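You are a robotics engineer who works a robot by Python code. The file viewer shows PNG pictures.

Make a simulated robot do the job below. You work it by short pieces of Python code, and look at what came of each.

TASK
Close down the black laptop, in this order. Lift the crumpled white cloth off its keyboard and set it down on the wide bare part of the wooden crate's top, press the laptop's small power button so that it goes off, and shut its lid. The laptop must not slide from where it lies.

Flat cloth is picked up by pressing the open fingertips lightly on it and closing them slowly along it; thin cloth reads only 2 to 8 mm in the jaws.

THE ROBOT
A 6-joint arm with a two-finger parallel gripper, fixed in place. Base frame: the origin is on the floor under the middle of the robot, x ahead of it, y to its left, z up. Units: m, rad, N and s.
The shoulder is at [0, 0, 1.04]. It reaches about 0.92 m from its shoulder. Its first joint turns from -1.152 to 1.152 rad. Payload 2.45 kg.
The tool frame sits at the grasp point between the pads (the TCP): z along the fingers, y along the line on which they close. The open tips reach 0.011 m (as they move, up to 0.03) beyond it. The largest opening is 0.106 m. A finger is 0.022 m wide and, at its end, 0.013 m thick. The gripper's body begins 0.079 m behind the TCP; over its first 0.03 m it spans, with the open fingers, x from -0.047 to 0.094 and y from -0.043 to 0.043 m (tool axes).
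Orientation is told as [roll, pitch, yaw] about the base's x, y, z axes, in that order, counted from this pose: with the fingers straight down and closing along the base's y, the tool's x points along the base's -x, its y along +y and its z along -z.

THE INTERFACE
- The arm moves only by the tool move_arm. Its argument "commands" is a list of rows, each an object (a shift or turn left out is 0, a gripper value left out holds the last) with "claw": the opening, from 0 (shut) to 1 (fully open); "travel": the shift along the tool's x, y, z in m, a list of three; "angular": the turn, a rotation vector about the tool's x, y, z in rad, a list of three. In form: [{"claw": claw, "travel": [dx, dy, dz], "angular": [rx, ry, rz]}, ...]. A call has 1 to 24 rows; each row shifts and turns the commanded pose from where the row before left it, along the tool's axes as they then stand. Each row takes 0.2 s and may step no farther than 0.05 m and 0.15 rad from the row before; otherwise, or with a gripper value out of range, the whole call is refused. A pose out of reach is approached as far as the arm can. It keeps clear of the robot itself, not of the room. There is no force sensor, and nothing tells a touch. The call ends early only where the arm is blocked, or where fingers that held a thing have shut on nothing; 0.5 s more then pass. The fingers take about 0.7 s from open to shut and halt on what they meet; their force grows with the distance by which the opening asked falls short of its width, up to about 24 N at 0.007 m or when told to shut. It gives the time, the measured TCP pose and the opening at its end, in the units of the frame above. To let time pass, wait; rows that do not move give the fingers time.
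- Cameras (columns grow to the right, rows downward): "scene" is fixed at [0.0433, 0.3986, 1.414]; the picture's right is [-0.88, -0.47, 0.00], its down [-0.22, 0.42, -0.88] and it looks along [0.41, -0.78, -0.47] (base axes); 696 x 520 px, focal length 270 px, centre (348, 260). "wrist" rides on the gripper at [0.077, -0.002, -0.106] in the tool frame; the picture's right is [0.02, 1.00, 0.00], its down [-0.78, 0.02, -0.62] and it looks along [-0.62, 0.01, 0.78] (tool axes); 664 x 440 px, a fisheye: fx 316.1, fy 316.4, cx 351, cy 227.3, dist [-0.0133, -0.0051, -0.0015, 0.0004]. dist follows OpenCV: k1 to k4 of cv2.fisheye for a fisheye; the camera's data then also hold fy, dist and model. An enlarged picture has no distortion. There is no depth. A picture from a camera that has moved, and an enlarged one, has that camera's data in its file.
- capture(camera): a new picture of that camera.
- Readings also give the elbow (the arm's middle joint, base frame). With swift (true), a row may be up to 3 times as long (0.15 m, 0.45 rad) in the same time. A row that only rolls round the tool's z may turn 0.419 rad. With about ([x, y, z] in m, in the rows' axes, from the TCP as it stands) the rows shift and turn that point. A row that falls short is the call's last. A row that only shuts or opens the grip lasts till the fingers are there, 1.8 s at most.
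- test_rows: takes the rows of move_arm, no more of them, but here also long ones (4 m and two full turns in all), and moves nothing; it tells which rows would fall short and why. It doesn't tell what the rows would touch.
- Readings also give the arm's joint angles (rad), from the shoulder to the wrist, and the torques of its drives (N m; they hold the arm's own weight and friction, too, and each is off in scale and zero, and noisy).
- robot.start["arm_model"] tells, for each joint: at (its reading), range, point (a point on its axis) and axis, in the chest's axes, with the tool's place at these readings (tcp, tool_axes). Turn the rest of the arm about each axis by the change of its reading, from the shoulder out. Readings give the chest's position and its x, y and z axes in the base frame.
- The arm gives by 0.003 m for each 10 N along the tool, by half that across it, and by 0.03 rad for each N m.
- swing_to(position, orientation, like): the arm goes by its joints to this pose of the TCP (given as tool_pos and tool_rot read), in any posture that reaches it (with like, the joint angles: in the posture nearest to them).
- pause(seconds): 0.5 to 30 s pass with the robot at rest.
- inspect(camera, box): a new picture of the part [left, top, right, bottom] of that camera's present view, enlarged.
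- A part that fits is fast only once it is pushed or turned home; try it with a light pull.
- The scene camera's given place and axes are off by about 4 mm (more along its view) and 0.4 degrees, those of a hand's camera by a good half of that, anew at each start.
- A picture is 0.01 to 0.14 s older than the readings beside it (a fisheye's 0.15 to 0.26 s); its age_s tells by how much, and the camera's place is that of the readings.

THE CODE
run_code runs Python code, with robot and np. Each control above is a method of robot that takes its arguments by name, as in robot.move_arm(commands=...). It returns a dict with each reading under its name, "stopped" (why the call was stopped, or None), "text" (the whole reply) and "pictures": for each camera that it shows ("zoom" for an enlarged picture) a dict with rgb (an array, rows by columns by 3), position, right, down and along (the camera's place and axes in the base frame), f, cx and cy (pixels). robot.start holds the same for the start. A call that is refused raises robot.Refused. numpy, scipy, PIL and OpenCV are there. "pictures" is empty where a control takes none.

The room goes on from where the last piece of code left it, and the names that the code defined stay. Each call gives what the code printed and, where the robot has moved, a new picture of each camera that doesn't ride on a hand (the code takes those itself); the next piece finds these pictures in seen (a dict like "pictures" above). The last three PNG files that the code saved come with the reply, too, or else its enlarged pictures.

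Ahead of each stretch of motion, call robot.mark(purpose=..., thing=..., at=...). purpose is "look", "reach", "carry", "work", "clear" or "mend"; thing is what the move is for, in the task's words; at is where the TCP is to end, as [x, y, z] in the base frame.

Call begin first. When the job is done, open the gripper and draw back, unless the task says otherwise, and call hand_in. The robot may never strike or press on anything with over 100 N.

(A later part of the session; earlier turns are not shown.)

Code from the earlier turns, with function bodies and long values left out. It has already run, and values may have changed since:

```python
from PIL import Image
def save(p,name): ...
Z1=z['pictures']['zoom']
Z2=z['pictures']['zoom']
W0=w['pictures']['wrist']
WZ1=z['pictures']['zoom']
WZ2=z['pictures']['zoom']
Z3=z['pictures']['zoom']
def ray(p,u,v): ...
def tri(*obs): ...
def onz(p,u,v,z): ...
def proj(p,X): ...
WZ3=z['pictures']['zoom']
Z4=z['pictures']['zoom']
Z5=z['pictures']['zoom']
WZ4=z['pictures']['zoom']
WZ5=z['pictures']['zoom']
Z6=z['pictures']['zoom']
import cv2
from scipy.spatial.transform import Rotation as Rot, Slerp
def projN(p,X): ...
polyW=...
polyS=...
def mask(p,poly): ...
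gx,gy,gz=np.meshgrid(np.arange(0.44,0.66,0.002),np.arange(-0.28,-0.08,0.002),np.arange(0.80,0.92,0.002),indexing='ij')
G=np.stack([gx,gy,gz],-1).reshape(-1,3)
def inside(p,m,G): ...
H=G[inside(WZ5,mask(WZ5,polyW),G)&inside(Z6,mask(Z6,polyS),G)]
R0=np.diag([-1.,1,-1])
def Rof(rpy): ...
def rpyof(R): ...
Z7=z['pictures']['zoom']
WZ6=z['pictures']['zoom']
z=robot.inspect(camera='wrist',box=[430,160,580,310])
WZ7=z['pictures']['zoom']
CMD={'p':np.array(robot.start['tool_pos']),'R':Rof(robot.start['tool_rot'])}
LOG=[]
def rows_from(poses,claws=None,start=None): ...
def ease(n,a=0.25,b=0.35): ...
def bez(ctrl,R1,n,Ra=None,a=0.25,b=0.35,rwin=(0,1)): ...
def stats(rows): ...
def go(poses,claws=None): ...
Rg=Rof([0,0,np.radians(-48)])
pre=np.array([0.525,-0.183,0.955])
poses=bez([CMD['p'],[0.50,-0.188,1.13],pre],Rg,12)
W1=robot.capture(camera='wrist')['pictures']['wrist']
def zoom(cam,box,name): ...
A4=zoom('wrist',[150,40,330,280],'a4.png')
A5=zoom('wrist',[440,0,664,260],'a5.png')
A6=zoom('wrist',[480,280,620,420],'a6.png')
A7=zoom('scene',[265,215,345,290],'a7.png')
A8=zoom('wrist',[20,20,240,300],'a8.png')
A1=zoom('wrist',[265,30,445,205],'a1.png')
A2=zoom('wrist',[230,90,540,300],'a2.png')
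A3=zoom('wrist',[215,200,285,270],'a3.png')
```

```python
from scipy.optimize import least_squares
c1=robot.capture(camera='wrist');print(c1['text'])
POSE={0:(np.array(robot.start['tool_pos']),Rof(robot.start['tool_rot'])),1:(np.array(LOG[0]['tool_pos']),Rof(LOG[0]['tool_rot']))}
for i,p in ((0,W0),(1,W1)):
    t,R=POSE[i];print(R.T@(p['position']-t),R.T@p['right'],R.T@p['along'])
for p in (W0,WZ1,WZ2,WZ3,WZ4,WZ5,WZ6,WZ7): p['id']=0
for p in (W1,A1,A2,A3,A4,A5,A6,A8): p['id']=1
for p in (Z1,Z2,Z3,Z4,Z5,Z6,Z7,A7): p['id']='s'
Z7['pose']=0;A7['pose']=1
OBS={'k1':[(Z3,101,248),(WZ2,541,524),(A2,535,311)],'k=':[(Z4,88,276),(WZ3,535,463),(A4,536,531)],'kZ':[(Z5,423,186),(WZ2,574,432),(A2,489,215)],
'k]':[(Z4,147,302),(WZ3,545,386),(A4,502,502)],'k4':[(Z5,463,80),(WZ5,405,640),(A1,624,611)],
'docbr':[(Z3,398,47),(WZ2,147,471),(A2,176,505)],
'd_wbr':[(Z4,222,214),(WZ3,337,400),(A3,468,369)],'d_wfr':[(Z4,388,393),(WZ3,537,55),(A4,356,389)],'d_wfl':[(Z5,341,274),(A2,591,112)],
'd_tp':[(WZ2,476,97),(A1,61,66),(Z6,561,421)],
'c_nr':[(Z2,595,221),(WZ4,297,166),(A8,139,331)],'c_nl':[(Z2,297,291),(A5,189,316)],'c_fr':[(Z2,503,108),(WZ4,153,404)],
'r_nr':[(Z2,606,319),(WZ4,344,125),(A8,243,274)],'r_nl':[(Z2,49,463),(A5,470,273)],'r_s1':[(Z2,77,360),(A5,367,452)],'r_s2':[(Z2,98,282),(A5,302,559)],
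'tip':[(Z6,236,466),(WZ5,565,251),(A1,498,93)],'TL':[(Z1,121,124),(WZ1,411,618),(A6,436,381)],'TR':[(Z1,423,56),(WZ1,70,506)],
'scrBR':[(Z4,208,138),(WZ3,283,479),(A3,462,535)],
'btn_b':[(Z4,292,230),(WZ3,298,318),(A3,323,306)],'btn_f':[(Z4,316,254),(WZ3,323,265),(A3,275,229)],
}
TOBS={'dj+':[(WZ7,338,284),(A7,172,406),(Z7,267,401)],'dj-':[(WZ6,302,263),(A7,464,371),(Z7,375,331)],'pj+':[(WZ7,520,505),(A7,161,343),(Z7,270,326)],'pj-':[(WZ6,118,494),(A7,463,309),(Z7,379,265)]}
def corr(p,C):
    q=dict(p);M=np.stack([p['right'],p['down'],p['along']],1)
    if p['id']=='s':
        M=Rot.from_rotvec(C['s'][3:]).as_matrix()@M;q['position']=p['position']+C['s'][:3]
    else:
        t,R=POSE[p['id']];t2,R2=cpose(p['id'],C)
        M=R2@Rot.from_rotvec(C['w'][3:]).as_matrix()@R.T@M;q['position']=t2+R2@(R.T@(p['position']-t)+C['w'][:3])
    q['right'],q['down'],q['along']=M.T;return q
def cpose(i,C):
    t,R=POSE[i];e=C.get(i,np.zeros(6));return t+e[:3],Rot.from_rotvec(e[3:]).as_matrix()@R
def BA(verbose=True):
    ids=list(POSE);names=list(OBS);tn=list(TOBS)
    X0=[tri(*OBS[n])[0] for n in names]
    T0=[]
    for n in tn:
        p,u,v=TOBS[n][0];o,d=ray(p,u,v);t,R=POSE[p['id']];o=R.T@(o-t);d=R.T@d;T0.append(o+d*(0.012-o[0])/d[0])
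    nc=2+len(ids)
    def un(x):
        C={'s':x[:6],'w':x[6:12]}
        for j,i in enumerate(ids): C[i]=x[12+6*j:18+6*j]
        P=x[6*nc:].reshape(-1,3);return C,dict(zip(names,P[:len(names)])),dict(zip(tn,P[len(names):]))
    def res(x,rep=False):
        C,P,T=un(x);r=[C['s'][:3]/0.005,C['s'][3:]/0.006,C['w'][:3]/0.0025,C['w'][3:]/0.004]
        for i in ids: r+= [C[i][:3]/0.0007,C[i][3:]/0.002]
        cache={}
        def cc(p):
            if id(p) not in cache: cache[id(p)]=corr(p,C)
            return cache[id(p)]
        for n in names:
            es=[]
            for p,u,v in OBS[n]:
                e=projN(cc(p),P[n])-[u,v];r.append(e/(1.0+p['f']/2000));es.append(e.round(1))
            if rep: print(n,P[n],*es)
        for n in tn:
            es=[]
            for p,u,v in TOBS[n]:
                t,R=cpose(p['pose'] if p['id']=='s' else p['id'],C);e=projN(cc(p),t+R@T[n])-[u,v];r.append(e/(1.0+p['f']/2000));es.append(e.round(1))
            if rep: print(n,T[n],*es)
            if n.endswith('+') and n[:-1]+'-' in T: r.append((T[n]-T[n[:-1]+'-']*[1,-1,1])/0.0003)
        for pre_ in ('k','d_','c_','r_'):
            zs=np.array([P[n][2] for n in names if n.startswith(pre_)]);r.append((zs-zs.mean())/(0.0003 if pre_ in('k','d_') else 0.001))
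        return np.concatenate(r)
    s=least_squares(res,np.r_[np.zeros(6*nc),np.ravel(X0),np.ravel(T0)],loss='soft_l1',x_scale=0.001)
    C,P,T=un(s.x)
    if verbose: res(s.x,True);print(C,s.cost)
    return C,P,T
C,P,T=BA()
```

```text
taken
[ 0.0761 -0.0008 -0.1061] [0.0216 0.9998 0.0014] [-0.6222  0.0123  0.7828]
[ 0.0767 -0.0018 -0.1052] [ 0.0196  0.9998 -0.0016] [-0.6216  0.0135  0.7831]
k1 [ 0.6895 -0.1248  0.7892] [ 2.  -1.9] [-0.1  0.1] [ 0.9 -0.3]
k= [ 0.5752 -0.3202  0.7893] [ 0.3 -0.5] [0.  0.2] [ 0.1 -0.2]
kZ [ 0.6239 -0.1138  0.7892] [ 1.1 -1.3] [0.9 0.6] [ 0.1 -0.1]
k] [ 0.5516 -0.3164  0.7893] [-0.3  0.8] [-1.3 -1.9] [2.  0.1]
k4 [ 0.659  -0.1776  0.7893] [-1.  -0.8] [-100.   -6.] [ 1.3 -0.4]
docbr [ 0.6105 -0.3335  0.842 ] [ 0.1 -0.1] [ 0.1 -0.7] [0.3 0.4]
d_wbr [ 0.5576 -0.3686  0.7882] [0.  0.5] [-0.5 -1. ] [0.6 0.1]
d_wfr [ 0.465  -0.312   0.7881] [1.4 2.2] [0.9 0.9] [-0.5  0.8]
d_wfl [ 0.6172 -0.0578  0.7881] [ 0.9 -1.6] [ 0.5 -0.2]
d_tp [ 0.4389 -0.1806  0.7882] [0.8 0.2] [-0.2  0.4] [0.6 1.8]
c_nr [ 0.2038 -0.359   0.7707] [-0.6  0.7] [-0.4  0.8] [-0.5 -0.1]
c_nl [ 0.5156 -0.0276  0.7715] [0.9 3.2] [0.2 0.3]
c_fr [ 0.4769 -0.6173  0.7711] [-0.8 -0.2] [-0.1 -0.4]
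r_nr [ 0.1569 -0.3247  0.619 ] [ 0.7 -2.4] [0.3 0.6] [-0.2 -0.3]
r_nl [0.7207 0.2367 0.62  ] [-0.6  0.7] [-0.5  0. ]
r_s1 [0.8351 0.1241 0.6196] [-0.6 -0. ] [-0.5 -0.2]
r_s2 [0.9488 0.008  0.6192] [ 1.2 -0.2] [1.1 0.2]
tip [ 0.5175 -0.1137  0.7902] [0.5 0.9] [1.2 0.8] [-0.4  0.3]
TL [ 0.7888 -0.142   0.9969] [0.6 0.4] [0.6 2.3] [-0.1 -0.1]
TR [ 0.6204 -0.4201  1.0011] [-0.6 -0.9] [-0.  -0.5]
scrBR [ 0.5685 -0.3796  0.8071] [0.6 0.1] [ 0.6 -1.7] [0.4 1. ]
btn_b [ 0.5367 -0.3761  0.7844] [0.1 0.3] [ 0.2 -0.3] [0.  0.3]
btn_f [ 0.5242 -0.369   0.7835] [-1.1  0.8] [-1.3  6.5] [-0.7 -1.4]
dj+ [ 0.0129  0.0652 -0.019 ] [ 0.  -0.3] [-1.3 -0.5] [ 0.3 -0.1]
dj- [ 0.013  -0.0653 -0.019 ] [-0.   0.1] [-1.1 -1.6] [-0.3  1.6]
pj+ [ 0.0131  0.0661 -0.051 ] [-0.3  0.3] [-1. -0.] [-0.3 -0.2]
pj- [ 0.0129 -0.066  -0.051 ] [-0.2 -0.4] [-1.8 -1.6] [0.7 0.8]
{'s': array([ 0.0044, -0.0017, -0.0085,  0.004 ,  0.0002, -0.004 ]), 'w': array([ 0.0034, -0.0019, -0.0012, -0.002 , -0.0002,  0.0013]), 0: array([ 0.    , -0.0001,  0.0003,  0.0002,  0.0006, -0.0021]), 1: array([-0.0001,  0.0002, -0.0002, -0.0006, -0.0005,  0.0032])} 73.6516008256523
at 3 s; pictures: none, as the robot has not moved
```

```python
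OBS['k4'][1]=(WZ5,305,634)
C,P,T=BA(False);print(C,P['d_wbr'],P['r_nl'],P['c_nr'],P['btn_b'])
polyA=[(150,124),(210,111),(280,122),(305,135),(325,170),(335,215),(345,175),(362,148),(385,139),(420,142),(445,157),(465,158),(482,135),(497,92),(510,110),(518,140),(520,190),(527,210),(518,230),(540,250),(558,295),(556,335),(570,333),(575,350),(566,430),(555,540),(545,585),(520,606),(470,612),(405,611),(385,595),(370,540),(355,562),(330,572),(300,605),(265,615),(225,608),(195,570),(185,576),(155,555),(130,490),(119,445),(124,407),(136,410),(141,378),(103,374),(84,325),(84,275),(100,215),(125,160)]
cW,cS,cA=corr(WZ5,C),corr(Z6,C),corr(A1,C)
gx,gy,gz=np.meshgrid(np.arange(0.44,0.66,0.0015),np.arange(-0.28,-0.08,0.0015),np.arange(0.788,0.92,0.002),indexing='ij')
G=np.stack([gx,gy,gz],-1).reshape(-1,3)
H=G[inside(cW,mask(WZ5,polyW),G)&inside(cS,mask(Z6,polyS),G)&inside(cA,mask(A1,polyA),G)]
print(H.mean(0),H.min(0),H.max(0))
for k,o in [('zig',[(cS,430,205),(cW,200,290),(cA,190,440)]),('lcorner',[(cW,497,462),(cA,571,335)]),('fold',[(cW,455,320),(cA,335,235),(cS,345,253)]),('rc',[(cW,108,200),(cA,126,409),(cS,484,203)]),('rc2',[(cW,178,186),(cA,105,372),(cS,495,202)]),('back',[(cS,190,76),(cW,362,612),(cA,515,600)])]:
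    print(k,*tri(*o))
import matplotlib; matplotlib.use('Agg'); import matplotlib.pyplot as plt
L=(H-pre)@Rg
fig,ax=plt.subplots(1,2,figsize=(13,6.5));o=np.argsort(H[:,2])
s=ax[0].scatter(L[o,1],L[o,0],c=H[o,2],s=9);plt.colorbar(s);ax[0].set_aspect('equal');ax[0].grid()
m=np.abs(L[:,0])<0.012;ax[1].scatter(L[:,1],H[:,2],s=4,c='0.8');ax[1].scatter(L[m,1],H[m,2],s=4);ax[1].set_aspect('equal');ax[1].grid()
plt.savefig('hull.png',dpi=80)
```

```text
{'s': array([ 0.0043, -0.0018, -0.0085,  0.0041,  0.0001, -0.0038]), 'w': array([ 0.0035, -0.002 , -0.0012, -0.0021, -0.0004,  0.0012]), 0: array([ 0.    , -0.0001,  0.0003,  0.0003,  0.0005, -0.0021]), 1: array([-0.0001,  0.0002, -0.0002, -0.0005, -0.0004,  0.0031])} [ 0.5576 -0.3684  0.7884] [0.7208 0.2367 0.6201] [ 0.2039 -0.3588  0.7707] [ 0.5366 -0.3759  0.7846]
[ 0.5268 -0.1815  0.8332] [ 0.4625 -0.2515  0.788 ] [ 0.6155 -0.115   0.918 ]
zig [ 0.5114 -0.2168  0.8251] [0.0006, 0.0003, 0.0003]
lcorner [ 0.5563 -0.1343  0.8377] [0.0001, 0.0001]
fold [ 0.5004 -0.1541  0.8538] [0.0011, 0.0003, 0.0014]
rc [ 0.4979 -0.2354  0.8107] [0.0079, 0.0078, 0.0077]
rc2 [ 0.4848 -0.2208  0.8277] [0.0058, 0.004, 0.0054]
back [ 0.5722 -0.1742  0.8847] [0.0003, 0.0005, 0.0008]
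Traceback (most recent call last):
  File "code10", line 12, in <module>
    import matplotlib; matplotlib.use('Agg'); import matplotlib.pyplot as plt
    ^^^^^^^^^^^^^^^^^
ModuleNotFoundError: No module named 'matplotlib'
at 3 s; pictures: none, as the robot has not moved
```

```python
L=(H-pre)@Rg
im=np.full((600,1200,3),255,np.uint8);o=np.argsort(H[:,2])
col=cv2.applyColorMap(np.clip((H[:,2]-0.788)/0.12*255,0,255).astype(np.uint8)[:,None],cv2.COLORMAP_JET)[:,0,::-1]
for dx in range(-3,4):
  for dy in range(-3,4):
    im[(300-L[o,0]*3000).astype(int)+dy,(300+L[o,1]*3000).astype(int)+dx]=col[o]
    im[(550-(H[:,2]-0.788)*3000).astype(int)+dy,(900+L[:,1]*3000).astype(int)+dx]=200
m=np.abs(L[:,0])<0.012
for dx in range(-2,3):
  for dy in range(-3,4): im[(550-(H[m,2]-0.788)*3000).astype(int)+dy,(900+L[m,1]*3000).astype(int)+dx]=(0,0,200)
for s in (-1,1):
    cv2.rectangle(im,(int(300+s*159),267),(int(300+s*200),333),(0,0,0),2);cv2.line(im,(900+s*159,100),(900+s*159,550),(255,0,0),1)
Image.fromarray(im).save('hull.png')
for x0 in (-0.02,-0.01,0,0.01,0.02):
  print(x0,[(z,L[(np.abs(L[:,0]-x0)<0.012)&(H[:,2]>z),1].min().round(3).item(),L[(np.abs(L[:,0]-x0)<0.012)&(H[:,2]>z),1].max().round(3).item()) for z in (0.80,0.82,0.83,0.84)])
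```

```text
-0.02 [(0.8, -0.055, 0.058), (0.82, -0.051, 0.057), (0.83, -0.049, 0.056), (0.84, -0.046, 0.054)]
-0.01 [(0.8, -0.055, 0.058), (0.82, -0.055, 0.057), (0.83, -0.049, 0.057), (0.84, -0.047, 0.055)]
0 [(0.8, -0.055, 0.058), (0.82, -0.055, 0.058), (0.83, -0.054, 0.057), (0.84, -0.051, 0.056)]
0.01 [(0.8, -0.055, 0.058), (0.82, -0.055, 0.058), (0.83, -0.054, 0.057), (0.84, -0.052, 0.056)]
0.02 [(0.8, -0.054, 0.058), (0.82, -0.054, 0.058), (0.83, -0.054, 0.057), (0.84, -0.052, 0.056)]
at 3 s; pictures: hull.png
```

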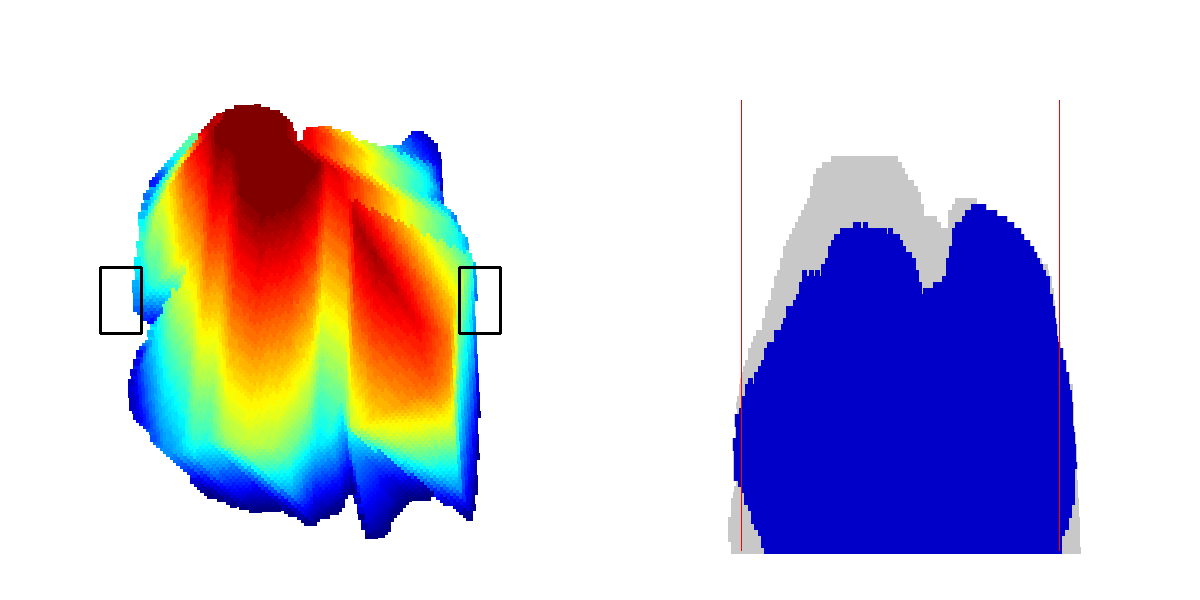

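```python
g=pre+Rg@np.array([-0.009,0.004,0]);g[2]=0.835
r=go(bez([CMD['p'],g+[0,0,0.07],g],Rg,7,b=0.6))
W2=robot.capture(camera='wrist')['pictures']['wrist'];save(W2,'w2.png')
B1=zoom('scene',[260,260,350,340],'b1.png')
```

```text
time_s: 4.7
tool_pos: [0.5332, -0.1866, 0.8427]
tool_rot: [-0.009, 0.006, -0.84]
grip_width: 0.1077
joint angles: [0.335, 0.866, 0.0, 2.215, -0.003, 1.581, 0.504]
joint torques: [1.26, -17.18, 0.0, -4.78, -0.16, -0.88, -0.27]
elbow: [0.2227, -0.0777, 1.2426]
joints allow a turn about the tool's z of: [2.443, -3.491]
chest position: [0.0003, 0.0009, 1.0397]
chest axes: [[1.0, 0.0, 0.0002], [0.0, 1.0, -0.0001], [-0.0002, 0.0001, 1.0]]
stopped None cmd [ 0.534 -0.187  0.835] [ 0.      0.     -0.8378] pics []
at 5 s; pictures: scene, w2.png, b1.png
```

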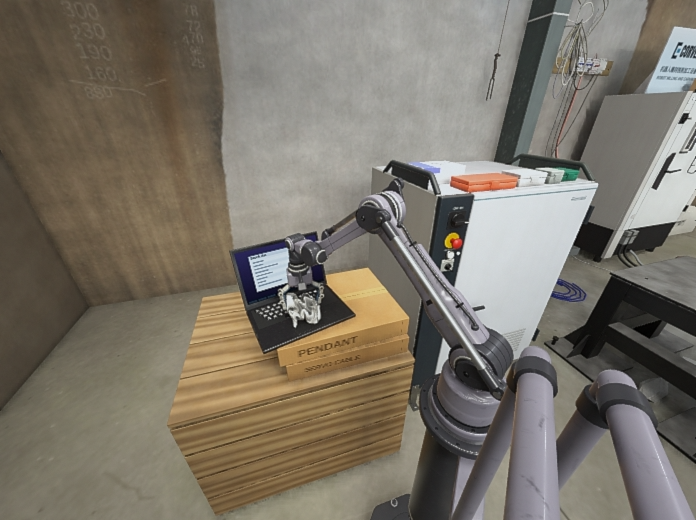

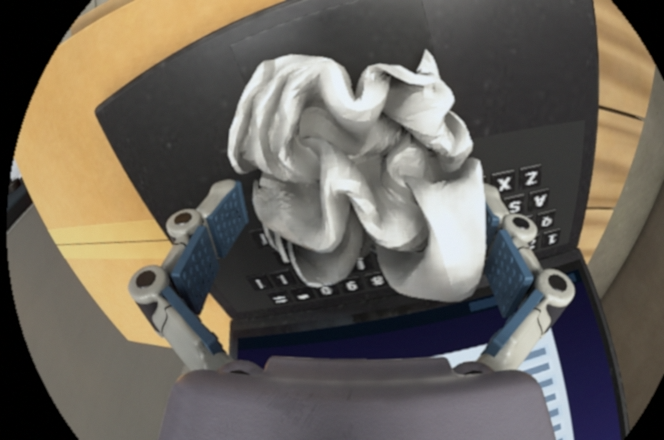

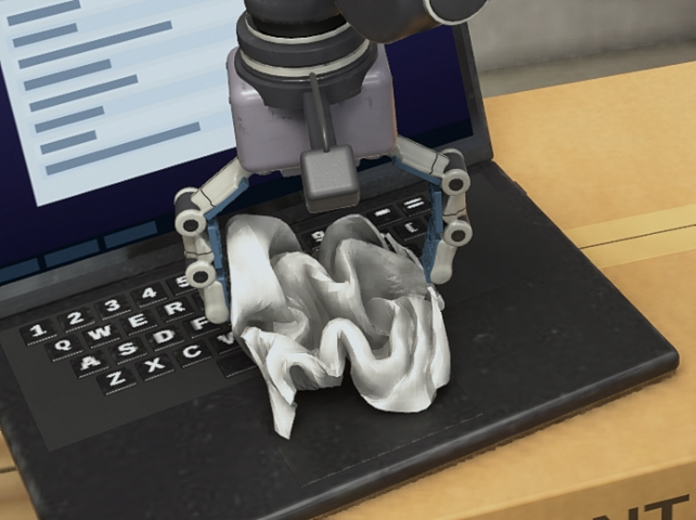

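```python
POSE[2]=(np.array(r['tool_pos']),Rof(r['tool_rot']))
B2=zoom('wrist',[205,35,515,315],'b2.png');B2['id']=2;W2['id']=2
B3=zoom('wrist',[160,120,330,290],'b3.png');B3['id']=2
B4=zoom('scene',[275,283,335,333],'b4.png');B4['id']='s';B4['pose']=2;B1['id']='s';B1['pose']=2
def shift(a,b,box):
    x0,y0,x1,y1=box;A=cv2.cvtColor(a['rgb'],cv2.COLOR_RGB2GRAY).astype(np.float32);B=cv2.cvtColor(b['rgb'],cv2.COLOR_RGB2GRAY).astype(np.float32)
    m=cv2.matchTemplate(B,A[y0:y1,x0:x1],cv2.TM_CCOEFF_NORMED);_,s,_,(x,y)=cv2.minMaxLoc(m)
    fx=fy=0
    if 0<x<m.shape[1]-1: fx=(m[y,x-1]-m[y,x+1])/(2*(m[y,x-1]-2*m[y,x]+m[y,x+1]))
    if 0<y<m.shape[0]-1: fy=(m[y-1,x]-m[y+1,x])/(2*(m[y-1,x]-2*m[y,x]+m[y+1,x]))
    return round(float(x+fx-x0),2),round(float(y+fy-y0),2),round(s,3)
for b in [(200,400,270,480),(300,240,400,340),(160,70,280,140),(0,200,90,360),(380,330,510,430)]: print(b,shift(Z6,B4,b))
```

```text
(200, 400, 270, 480) (13.91, -3.75, 0.942)
(300, 240, 400, 340) (-4.18, 17.54, 0.88)
(160, 70, 280, 140) (-8.94, 26.86, 0.853)
(0, 200, 90, 360) (0.0, 1.01, 0.991)
(380, 330, 510, 430) (3.74, 0.78, 0.948)
at 5 s; pictures: b2.png, b3.png, b4.png
```

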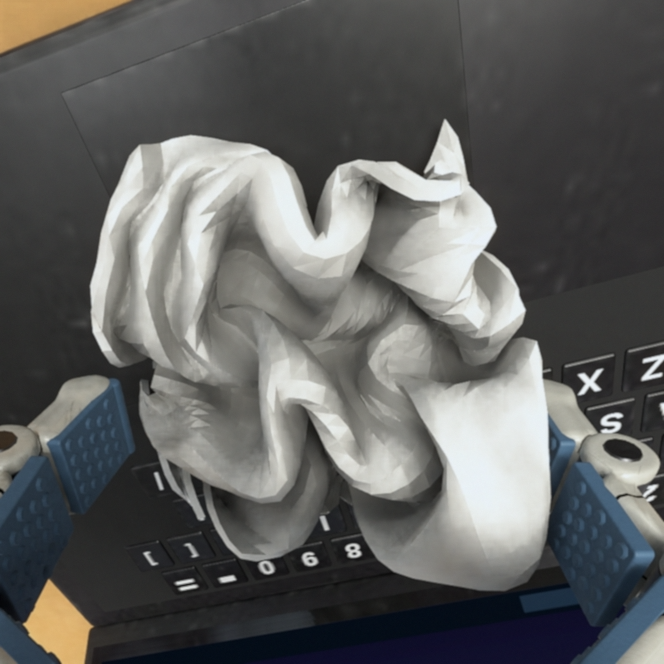

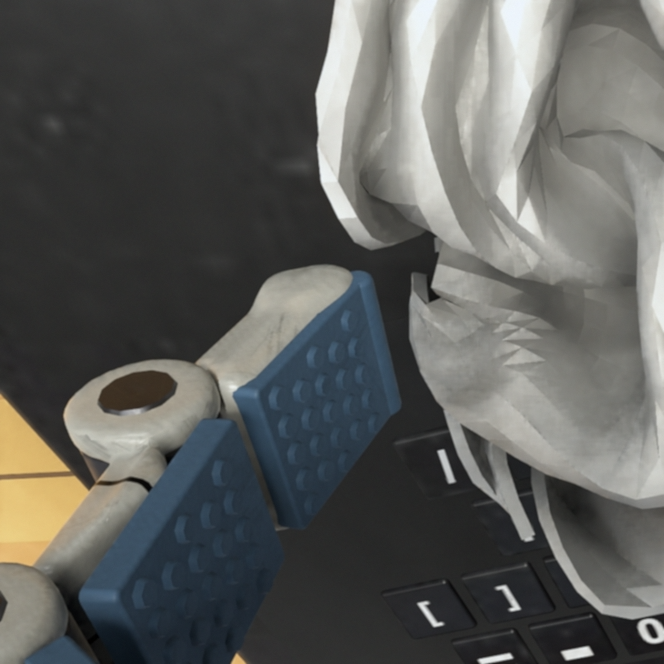

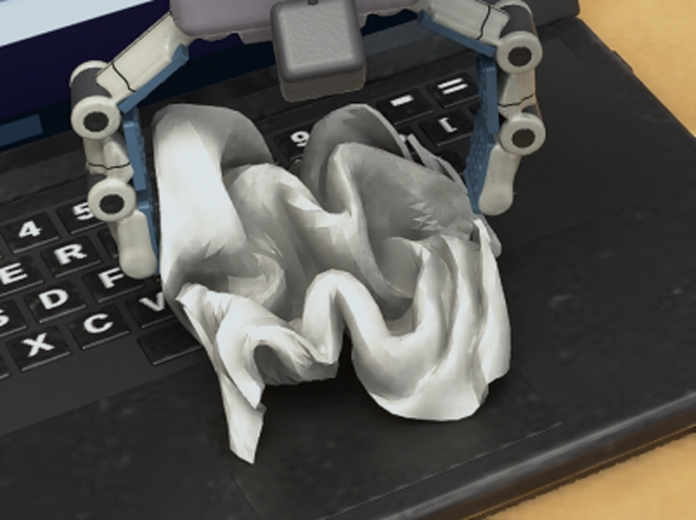

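```python
poses=[(g+[0,0,dz],Rg) for dz in (0.003,0.008,0.012,0.014,0.015,0.015)]
r=go(poses,[0.85,0.72,0.6,0.5,0.45,0.45])
W3=robot.capture(camera='wrist')['pictures']['wrist'];save(W3,'w3.png')
B5=zoom('scene',[275,283,335,333],'b5.png')
```

```text
time_s: 6.8
tool_pos: [0.5322, -0.1879, 0.854]
tool_rot: [-0.023, 0.005, -0.848]
grip_width: 0.0847
joint angles: [0.333, 0.845, 0.0, 2.187, -0.016, 1.585, 0.513]
joint torques: [0.42, -20.33, 0.12, -6.91, 0.45, -0.99, -0.22]
elbow: [0.2203, -0.075, 1.2461]
joints allow a turn about the tool's z of: [2.443, -3.491]
chest position: [0.0003, 0.0009, 1.0397]
chest axes: [[1.0, 0.0, 0.0002], [0.0, 1.0, -0.0001], [-0.0002, 0.0001, 1.0]]
stopped None cmd [ 0.534 -0.187  0.85 ] [ 0.      0.     -0.8378] pics []
at 7 s; pictures: scene, w3.png, b5.png
```

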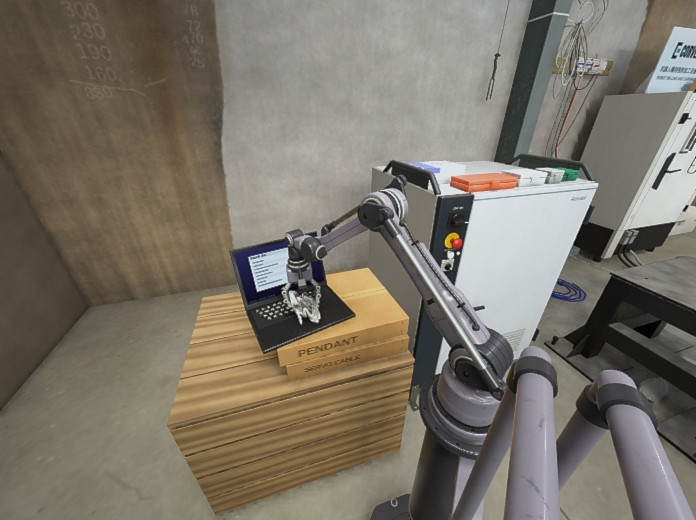

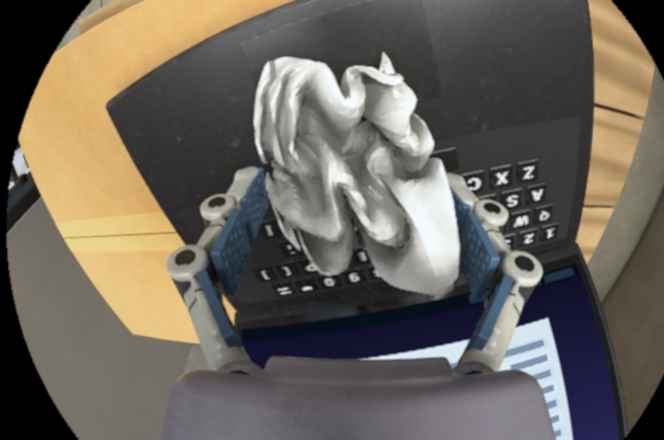

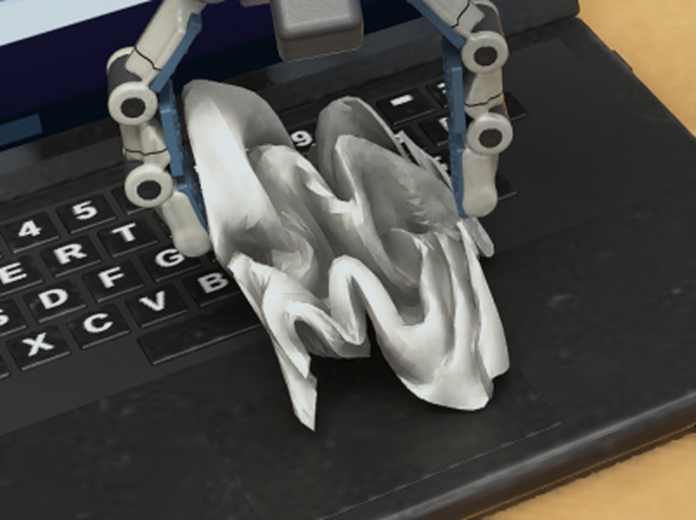

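```python
def lean(R,az,ang): 
    # tips swing toward azimuth az by ang (deg)
    a=np.radians(az);return Rot.from_rotvec(np.radians(ang)*np.array([np.sin(a),-np.cos(a),0])).as_matrix()@R
place=np.array([0.730,0.030,0.698])
for ang in (12,15,18,21):
    Rp=lean(Rg,2,ang)
    print(ang,Rp[:,2],robot.test_rows(commands=rows_from([(place+[-0.01,0.005,0.19],Rp),(place,Rp)]))['text'])
robot.mark(purpose='carry',thing='crumpled white cloth',at=[float(x) for x in place])
p0=CMD['p'].copy()
r=go(bez([p0,p0+[0,0,0.04],p0+[0.003,0.008,0.07]],Rg,5,a=0.5,b=0.3))
W4=robot.capture(camera='wrist')['pictures']['wrist'];save(W4,'w4.png')
B6=zoom('scene',[240,255,360,358],'b6.png')
```

```text
12 [ 0.2078  0.0073 -0.9781] would fall short: row 2 (row 2: joint 2 at its end (1 is at the shoulder); short by 0.053 m and 0.0 rad; no clear posture reaches the last pose from here; it does with the tool turned by [-0.017, -0.262, 0.0] rad about the base axes)
15 [ 0.2587  0.009  -0.9659] would fall short: row 2 (row 2: joint 2 at its end (1 is at the shoulder); short by 0.032 m and 0.0 rad; no clear posture reaches the last pose from here; it does with the tool turned by [0.175, -0.192, 0.052] rad about the base axes)
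18 [ 0.3088  0.0108 -0.9511] would fall short: row 2 (row 2: joint 2 at its end (1 is at the shoulder); short by 0.016 m and 0.0 rad; no clear posture reaches the last pose from here; it does with the tool turned by [0.175, -0.192, 0.052] rad about the base axes)
21 [ 0.3581  0.0125 -0.9336] every row is in reach
time_s: 8.2
tool_pos: [0.5367, -0.1807, 0.9214]
tool_rot: [-0.002, 0.005, -0.841]
grip_width: 0.0583
joint angles: [0.323, 0.731, 0.0, 2.019, 0.0, 1.576, 0.518]
joint torques: [0.69, -24.45, 0.01, -10.54, 0.04, 0.12, -0.16]
elbow: [0.195, -0.0666, 1.2729]
joints allow a turn about the tool's z of: [2.443, -3.491]
chest position: [0.0005, 0.0008, 1.0397]
chest axes: [[1.0, 0.0, 0.0], [0.0, 1.0, 0.0], [0.0, 0.0, 1.0]]
stopped None cmd [ 0.537 -0.179  0.92 ] [ 0.      0.     -0.8378] pics []
at 8 s; pictures: scene, w4.png, b6.png
```

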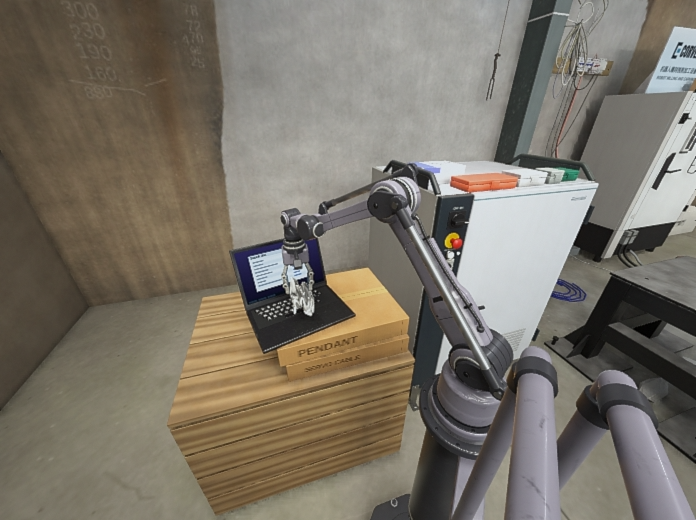

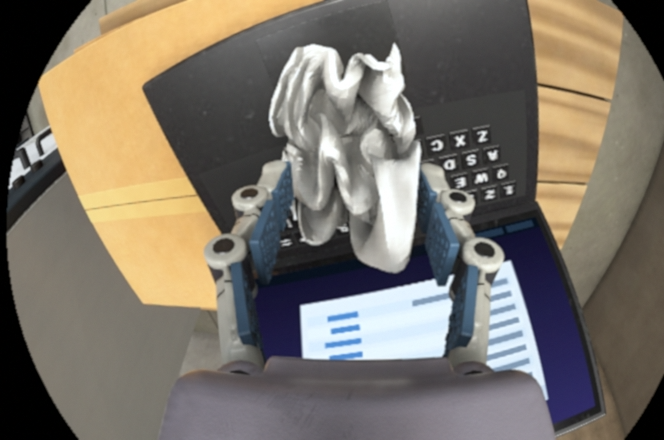

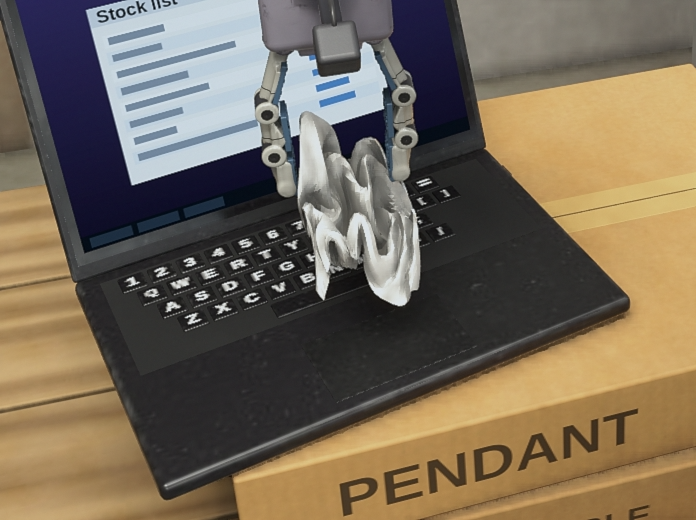

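```python
POSE[3]=(np.array(r['tool_pos']),Rof(r['tool_rot']));W4['id']=3;B6['id']='s';B6['pose']=3
t,R=POSE[3]
for o in ([(corr(B6,C),323,301),(corr(W4,C),394,43)],[(corr(B6,C),306,112),(corr(W4,C),396,270)],[(corr(B6,C),403,305),(corr(W4,C),303,47)]):
    X,e=tri(*o);print(X,e,R.T@(X-t))
place=np.array([0.716,0.040,0.712])
for ang in (12,14,16,18):
    Rp=lean(Rg,3,ang)
    print(ang,robot.test_rows(commands=rows_from([(place+[-0.01,0.005,0.19],Rp),(place-[0,0,0.008],Rp)]))['text'])
B7=zoom('scene',[240,268,360,358],'b7.png')
print([shift(Z3,B7,b) for b in [(60,210,220,310),(110,440,200,510),(620,240,690,300),(470,70,540,130)]])
```

```text
[ 0.5082 -0.1157  0.848 ] [0.0005, 0.0005] [0.0671 0.0223 0.0737]
[ 0.5586 -0.177   0.9386] [0.0004, 0.0004] [-0.0118  0.0188 -0.0173]
[ 0.4734 -0.153   0.8314] [0.0018, 0.0018] [ 0.0624 -0.0286  0.0904]
12 would fall short: row 2 (row 2: joint 2 at its end (1 is at the shoulder); short by 0.021 m and 0.0 rad; no clear posture reaches the last pose from here; it does with the tool turned by [0.175, -0.192, 0.035] rad about the base axes)
14 would fall short: row 2 (row 2: joint 2 at its end (1 is at the shoulder); short by 0.009 m and 0.0 rad; no clear posture reaches the last pose from here; it does with the tool turned by [0.175, -0.192, 0.035] rad about the base axes)
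16 every row is in reach
18 every row is in reach
[(-0.19, -0.01, 0.992), (-0.16, -0.03, 0.998), (-0.19, 0.0, 0.998), (-0.34, 0.26, 0.995)]
at 8 s; pictures: scene, b7.png
```

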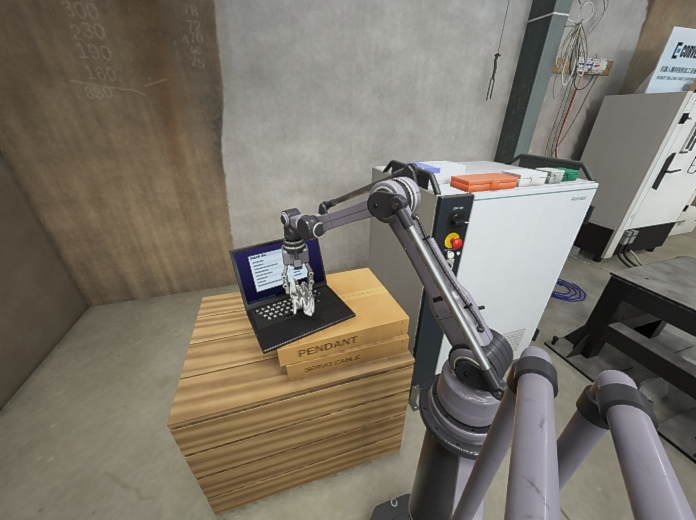

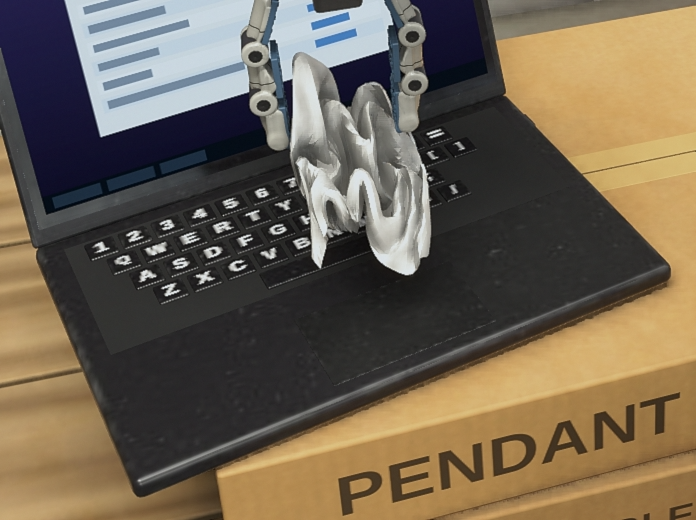

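```python
U=P['d_wfl']-P['d_wfr'];U[2]=0;U/=np.linalg.norm(U);V=np.array([U[1],-U[0],0]);ZZ=np.array([0,0,1.])
print('az U',np.degrees(np.arctan2(U[1],U[0])),np.degrees(np.arctan2(*(P['k1']-P['k='])[1::-1])),np.degrees(np.arctan2(*(P['d_wbr']-P['d_wfr'])[1::-1])))
O=onz(corr(A4,C),178,152,0.785);O[2]=0;print(O)
def lap(X): X=np.array(X)-O;return np.stack([X@U,X@V,X[...,2]],-1)
def world(u,v,z): return O+u*U+v*V+z*ZZ
for k in P: print(k,lap(P[k]))
print('FL',lap(onz(corr(A5,C),262,295,0.785)))
def boxdist(Q,lo,hi): return np.linalg.norm(np.maximum(0,np.maximum(np.array(lo)-Q,Q-np.array(hi))),axis=-1)
def grid(lo,hi,n=5): return np.stack(np.meshgrid(*[np.linspace(a,b,n) for a,b in zip(lo,hi)]),-1).reshape(-1,3)
HAND=np.r_[grid([-0.014,-0.08,-0.08],[0.014,0.08,0.02]),grid([-0.047,-0.045,-0.26],[0.047,0.045,-0.079]),grid([0.04,-0.02,-0.15],[0.11,0.02,-0.09])]
def clear(X,liddeg=107):
    Q=lap(X);d1=boxdist(Q,[0,0,0.771],[0.326,0.222,0.789]).min()
    a=np.radians(liddeg);dv=Q[:,1]-0.218;dz=Q[:,2]-0.789
    Lq=np.stack([Q[:,0],-dv*np.cos(a)+dz*np.sin(a),dv*np.sin(a)+dz*np.cos(a)],-1)
    return round(float(d1),3),round(float(boxdist(Lq,[0,0,0],[0.326,0.222,0.008]).min()),3)
CL=grid([-0.06,-0.045,-0.02],[0.075,0.04,0.095])
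place=np.array([0.722,0.038,0.716]);Rp=lean(Rg,3,19)
p0=CMD['p'].copy()
poses=bez([p0,[0.58,-0.06,0.96],[0.70,0.07,0.99],[0.72,0.04,0.89],place],Rp,19,a=0.2,b=0.35,rwin=(0.05,0.75))
for p,R in poses: print(p,clear(p+CL@R.T),clear(p+HAND@R.T))
print(stats(rows_from(poses)),robot.test_rows(commands=rows_from(poses+[(place-[0,0,0.014],Rp)]))['text'])
```

```text
az U 59.07459413137209 59.67391813475368 -31.43807806204051
[ 0.3705 -0.2713  0.    ]
k1 [0.2899 0.1985 0.7892]
k= [0.0634 0.2008 0.7892]
kZ [0.2655 0.1365 0.7892]
k] [0.0545 0.1785 0.7893]
k4 [0.2285 0.1993 0.7892]
docbr [0.0701 0.2378 0.8421]
d_wbr [0.0129 0.2104 0.7884]
d_wfr [0.0139 0.1019 0.7883]
d_wfl [0.31   0.1019 0.7883]
d_tp [0.1131 0.0121 0.7884]
c_nr [-0.1606 -0.0979  0.7707]
c_nl [ 0.2837 -0.0008  0.7716]
c_fr [-0.2418  0.2691  0.7712]
r_nr [-0.1553 -0.1557  0.6191]
r_nl [0.6159 0.0394 0.6201]
r_s1 [0.578  0.1954 0.6197]
r_s2 [0.5369 0.3526 0.6193]
tip [0.2108 0.0451 0.7904]
TL [0.326  0.2924 0.9969]
TR [0.001  0.2908 1.0012]
scrBR [0.0091 0.2254 0.8073]
btn_b [-0.0043  0.1963  0.7846]
btn_f [-0.0046  0.1819  0.7836]
FL [0.3248 0.0025 0.785 ]
[ 0.5392 -0.1731  0.922 ] (0.038, 0.063) (0.113, 0.116)
[ 0.5446 -0.1599  0.9263] (0.042, 0.067) (0.117, 0.119)
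[ 0.5539 -0.1398  0.9325] (0.047, 0.07) (0.122, 0.124)
[ 0.5682 -0.113   0.9399] (0.052, 0.072) (0.127, 0.127)
[ 0.5855 -0.0848  0.9463] (0.056, 0.072) (0.131, 0.131)
[ 0.6046 -0.0572  0.9503] (0.057, 0.069) (0.133, 0.139)
[ 0.6253 -0.0307  0.9509] (0.056, 0.072) (0.131, 0.143)
[ 0.6475 -0.0058  0.9461] (0.058, 0.071) (0.124, 0.143)
[0.6699 0.0157 0.9331] (0.058, 0.066) (0.109, 0.138)
[0.6893 0.0306 0.9102] (0.058, 0.066) (0.089, 0.127)
[0.703  0.0381 0.8805] (0.065, 0.069) (0.067, 0.113)
[0.7117 0.0407 0.848 ] (0.067, 0.072) (0.048, 0.1)
[0.7168 0.0407 0.8153] (0.063, 0.072) (0.042, 0.095)
[0.7194 0.04   0.7871] (0.059, 0.07) (0.037, 0.098)
[0.7208 0.0392 0.7636] (0.056, 0.068) (0.033, 0.092)
[0.7214 0.0386 0.7446] (0.056, 0.072) (0.03, 0.086)
[0.7218 0.0382 0.7304] (0.06, 0.077) (0.027, 0.083)
[0.7219 0.0381 0.7208] (0.063, 0.082) (0.027, 0.081)
[0.722 0.038 0.716] (0.066, 0.085) (0.027, 0.081)
(19, np.float64(0.0337), np.float64(0.033)) every row is in reach
at 8 s; pictures: scene
```

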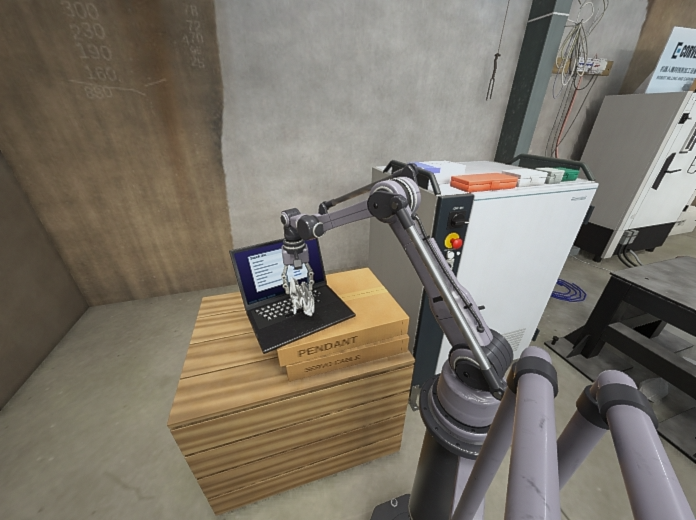

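```python
place=np.array([0.724,0.042,0.712])
poses=bez([p0,[0.58,-0.06,0.96],[0.70,0.072,0.99],[0.722,0.044,0.89],place],Rp,19,a=0.2,b=0.35,rwin=(0.05,0.75))
print(robot.test_rows(commands=rows_from(poses+[(place-[0,0,0.010],Rp)]))['text'])
r=go(poses)
W5=robot.capture(camera='wrist')['pictures']['wrist'];save(W5,'w5.png')
B8=zoom('scene',[160,280,320,430],'b8.png')
```

```text
every row is in reach
time_s: 13.1
tool_pos: [0.7297, 0.0415, 0.7323]
tool_rot: [0.281, -0.219, -0.879]
grip_width: 0.0622
joint angles: [-0.059, 1.398, 0.0, 2.117, -0.003, 1.216, 0.908]
joint torques: [-1.23, -28.23, 0.26, -10.13, 0.47, -0.68, -0.02]
elbow: [0.3083, 0.0161, 1.0945]
joints allow a turn about the tool's z of: [2.094, -3.84]
chest position: [0.0004, 0.0008, 1.0397]
chest axes: [[1.0, 0.0, 0.0001], [0.0, 1.0, 0.0], [-0.0001, 0.0, 1.0]]
stopped in row 19: the arm was blocked; the commanded pose is now the measured one
stopped stopped in row 19: the arm was blocked; the commanded pose is now the measured one cmd [0.724 0.042 0.712] [ 0.2615 -0.2063 -0.865 ] pics []
at 13 s; pictures: scene, w5.png, b8.png
```

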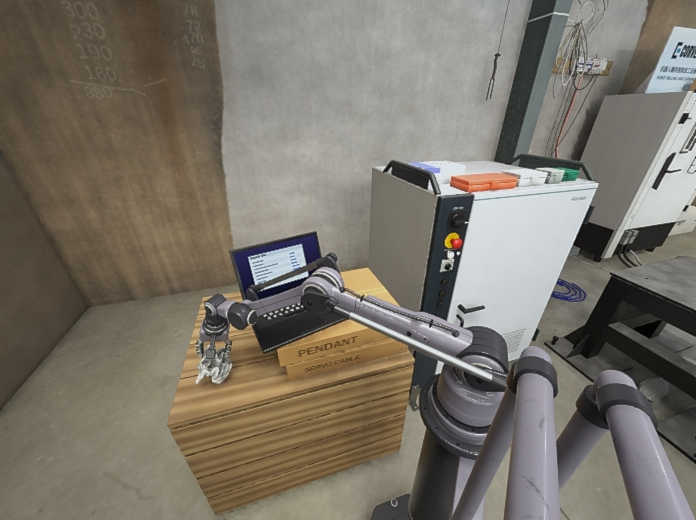

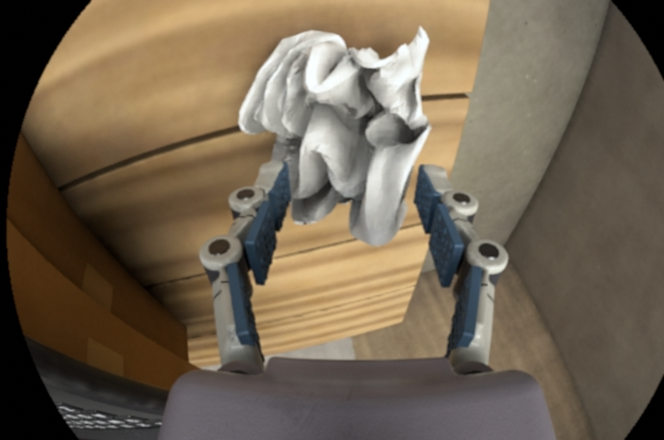

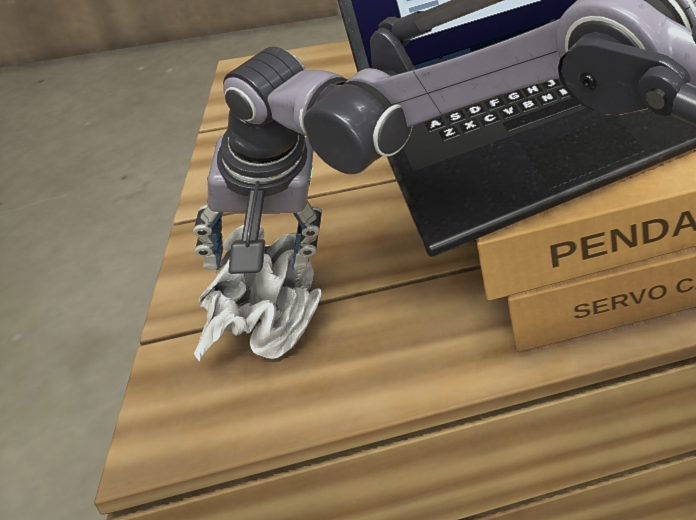

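```python
def sync(r): CMD['p']=np.array(r['tool_pos']);CMD['R']=Rof(r['tool_rot'])
sync(r)
B7=robot.inspect(camera='scene',box=[240,268,360,358])['pictures']['zoom']
print([shift(Z3,B7,b) for b in [(130,255,260,310),(110,440,200,510)]])
p0=CMD['p'].copy();Rc=CMD['R'].copy()
robot.mark(purpose='clear',thing='crumpled white cloth',at=[0.70,0.05,0.87])
r=go([(p0,Rc)]*4,[0.62,0.75,0.88,1.0])
W6=robot.capture(camera='wrist')['pictures']['wrist'];save(W6,'w6.png')
B8=zoom('scene',[160,280,320,430],'b8.png')
```

```text
[(-0.2, 0.03, 0.943), (-0.26, -0.04, 0.905)]
time_s: 15.2
tool_pos: [0.7304, 0.042, 0.7323]
tool_rot: [0.292, -0.214, -0.882]
grip_width: 0.1054
joint angles: [-0.058, 1.395, 0.0, 2.124, 0.007, 1.213, 0.908]
joint torques: [0.92, -29.42, -0.11, -11.01, 0.02, -0.48, -0.22]
elbow: [0.3076, 0.0172, 1.0958]
joints allow a turn about the tool's z of: [2.094, -3.84]
chest position: [0.0005, 0.0008, 1.0397]
chest axes: [[1.0, 0.0, 0.0], [0.0, 1.0, 0.0], [0.0, 0.0, 1.0]]
stopped None cmd [0.7297 0.0415 0.7323] [ 0.281 -0.219 -0.879] pics []
at 15 s; pictures: scene, w6.png, b8.png
```

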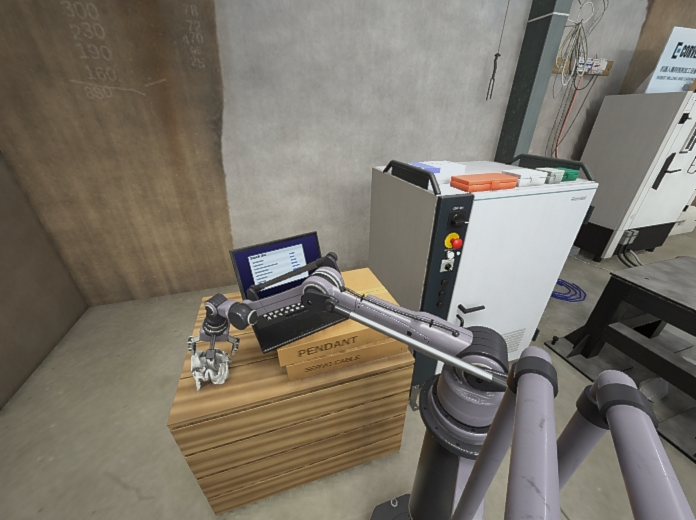

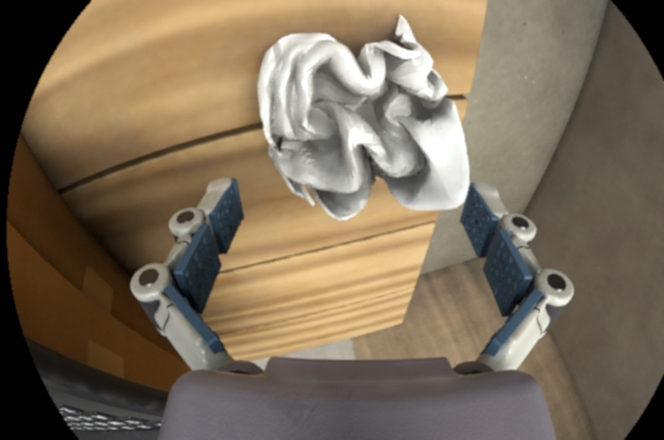

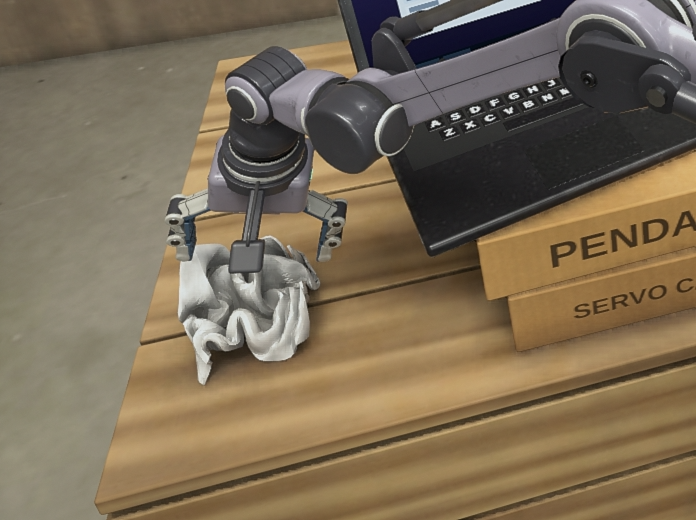

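```python
POSE[4]=(np.array(r['tool_pos']),Rof(r['tool_rot']));W6['id']=4;B8['id']='s';B8['pose']=4
X,e=tri((corr(B8,C),203,385),(corr(W6,C),400,14));print(X,e)
X2,e=tri((corr(B8,C),195,245),(corr(W6,C),455,206));print(X2,e)
Sx=(P['r_nl']-P['r_nr']);Sx[2]=0;print(np.linalg.norm(Sx));Sx/=np.linalg.norm(Sx);Tx=np.array([Sx[1],-Sx[0],0])
print([((x-P['r_nr'])@Sx,(x-P['r_nr'])@Tx) for x in (X,X2)])
azU=np.degrees(np.arctan2(U[1],U[0]))
Rb=lean(Rof([0,0,np.radians(azU-180)]),azU,10)
print(Rb)
EDGE=np.array([0.011,0,0.029])
def tcp_for(u,v,z,R=Rb): return world(u,v,z)-R@EDGE
prep=tcp_for(-0.022,0.189,0.792)
p0=CMD['p'].copy();print(lap(p0))
poses=bez([p0,p0+[-0.02,0.01,0.20],world(0.36,0.04,0.98),world(0.05,0.04,0.92),world(-0.07,0.17,0.95),prep],Rb,22,a=0.15,b=0.3,rwin=(0.15,0.85))
HC=np.r_[grid([-0.011,-0.015,0.0],[0.011,0.015,0.03]),grid([-0.014,-0.035,-0.08],[0.014,0.035,0.005]),HAND[125:]]
claws=[1,1,1,1,1,0.85,0.7,0.55,0.4,0.25,0.1,0]+[0]*10
for (p,R),c in zip(poses,claws): print(lap(p),c,clear(p+(HAND if c>0 else HC)@R.T))
print(stats(rows_from(poses)),robot.test_rows(commands=rows_from(poses+[(tcp_for(0,0.189,0.778),Rb)]))['text'])
```

```text
[0.7325 0.1268 0.6282] [0.0006, 0.0006]
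[0.785  0.0698 0.7247] [0.0018, 0.0018]
0.7954488523377732
[(np.float64(0.7262253057257305), np.float64(0.08616884125262354)), (np.float64(0.7231252673187651), np.float64(0.1636341427865824))]
[[ 0.5061  0.8578  0.0892]
 [ 0.8448 -0.5139  0.149 ]
 [ 0.1736  0.     -0.9848]]
[0.453  0.1474 0.7323]
[0.4528 0.1464 0.7411] 1 (0.034, 0.087)
[0.4519 0.1435 0.7612] 1 (0.037, 0.093)
[0.4481 0.1376 0.7923] 1 (0.04, 0.1)
[0.4376 0.1276 0.8308] 1 (0.037, 0.1)
[0.4185 0.1155 0.865 ] 1 (0.042, 0.12)
[0.3904 0.1033 0.8923] 0.85 (0.061, 0.133)
[0.3555 0.093  0.9115] 0.7 (0.081, 0.13)
[0.317  0.0857 0.9239] 0.55 (0.095, 0.113)
[0.2768 0.0815 0.9314] 0.4 (0.104, 0.105)
[0.2359 0.0803 0.9352] 0.25 (0.11, 0.103)
[0.1948 0.082  0.9363] 0.1 (0.112, 0.098)
[0.1539 0.0866 0.9353] 0 (0.114, 0.132)
[0.1135 0.094  0.9323] 0 (0.111, 0.124)
[0.0741 0.1045 0.9271] 0 (0.106, 0.112)
[0.0361 0.1183 0.9194] 0 (0.098, 0.097)
[0.0015 0.1357 0.9076] 0 (0.087, 0.078)
[-0.0237  0.1537  0.892 ] 0 (0.076, 0.058)
[-0.0378  0.1695  0.8723] 0 (0.06, 0.043)
[-0.042   0.1801  0.8522] 0 (0.044, 0.034)
[-0.0411  0.1856  0.8356] 0 (0.031, 0.028)
[-0.0392  0.1881  0.8244] 0 (0.024, 0.022)
[-0.0379  0.189   0.8186] 0 (0.022, 0.019)
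(22, np.float64(0.0411), np.float64(0.108)) every row is in reach
at 15 s; pictures: scene
```

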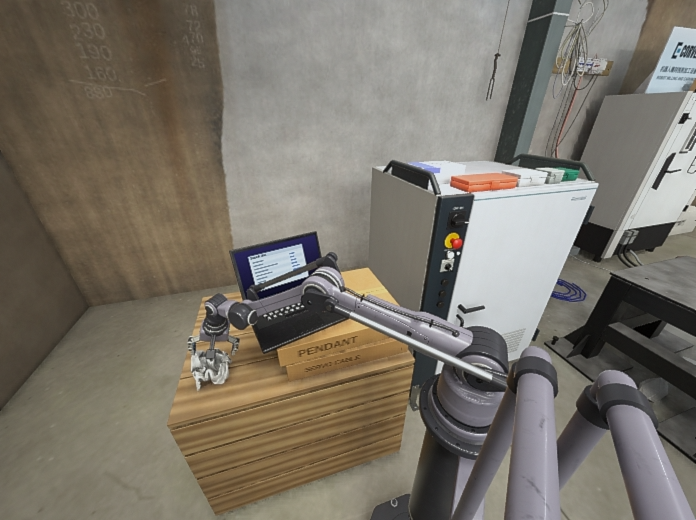

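```python
robot.mark(purpose='reach',thing="laptop's power button",at=[float(x) for x in prep])
r=go(poses,claws)
POSE[5]=(np.array(r['tool_pos']),Rof(r['tool_rot']))
W7=robot.capture(camera='wrist')['pictures']['wrist'];save(W7,'w7.png');W7['id']=5
C1=zoom('wrist',[290,100,420,230],'c1.png');C1['id']=5
C2=zoom('scene',[305,255,365,305],'c2.png');C2['id']='s';C2['pose']=5
```

```text
time_s: 20.0
tool_pos: [0.5159, -0.3998, 0.8125]
tool_rot: [-0.002, 0.182, -2.106]
grip_width: 0.0002
joint angles: [0.723, 1.227, 0.0, 1.962, 0.18, 1.606, 1.388]
joint torques: [0.42, -28.96, 0.49, -11.17, 0.23, 0.09, -0.13]
elbow: [0.2175, -0.1938, 1.1477]
joints allow a turn about the tool's z of: [1.571, -4.363]
chest position: [0.0005, 0.0008, 1.0397]
chest axes: [[1.0, 0.0, 0.0], [0.0, 1.0, 0.0], [0.0, 0.0, 1.0]]
stopped None cmd [ 0.5131 -0.401   0.8186] [ 0.      0.1745 -2.1105] pics []
at 20 s; pictures: scene, w7.png, c1.png, c2.png
```

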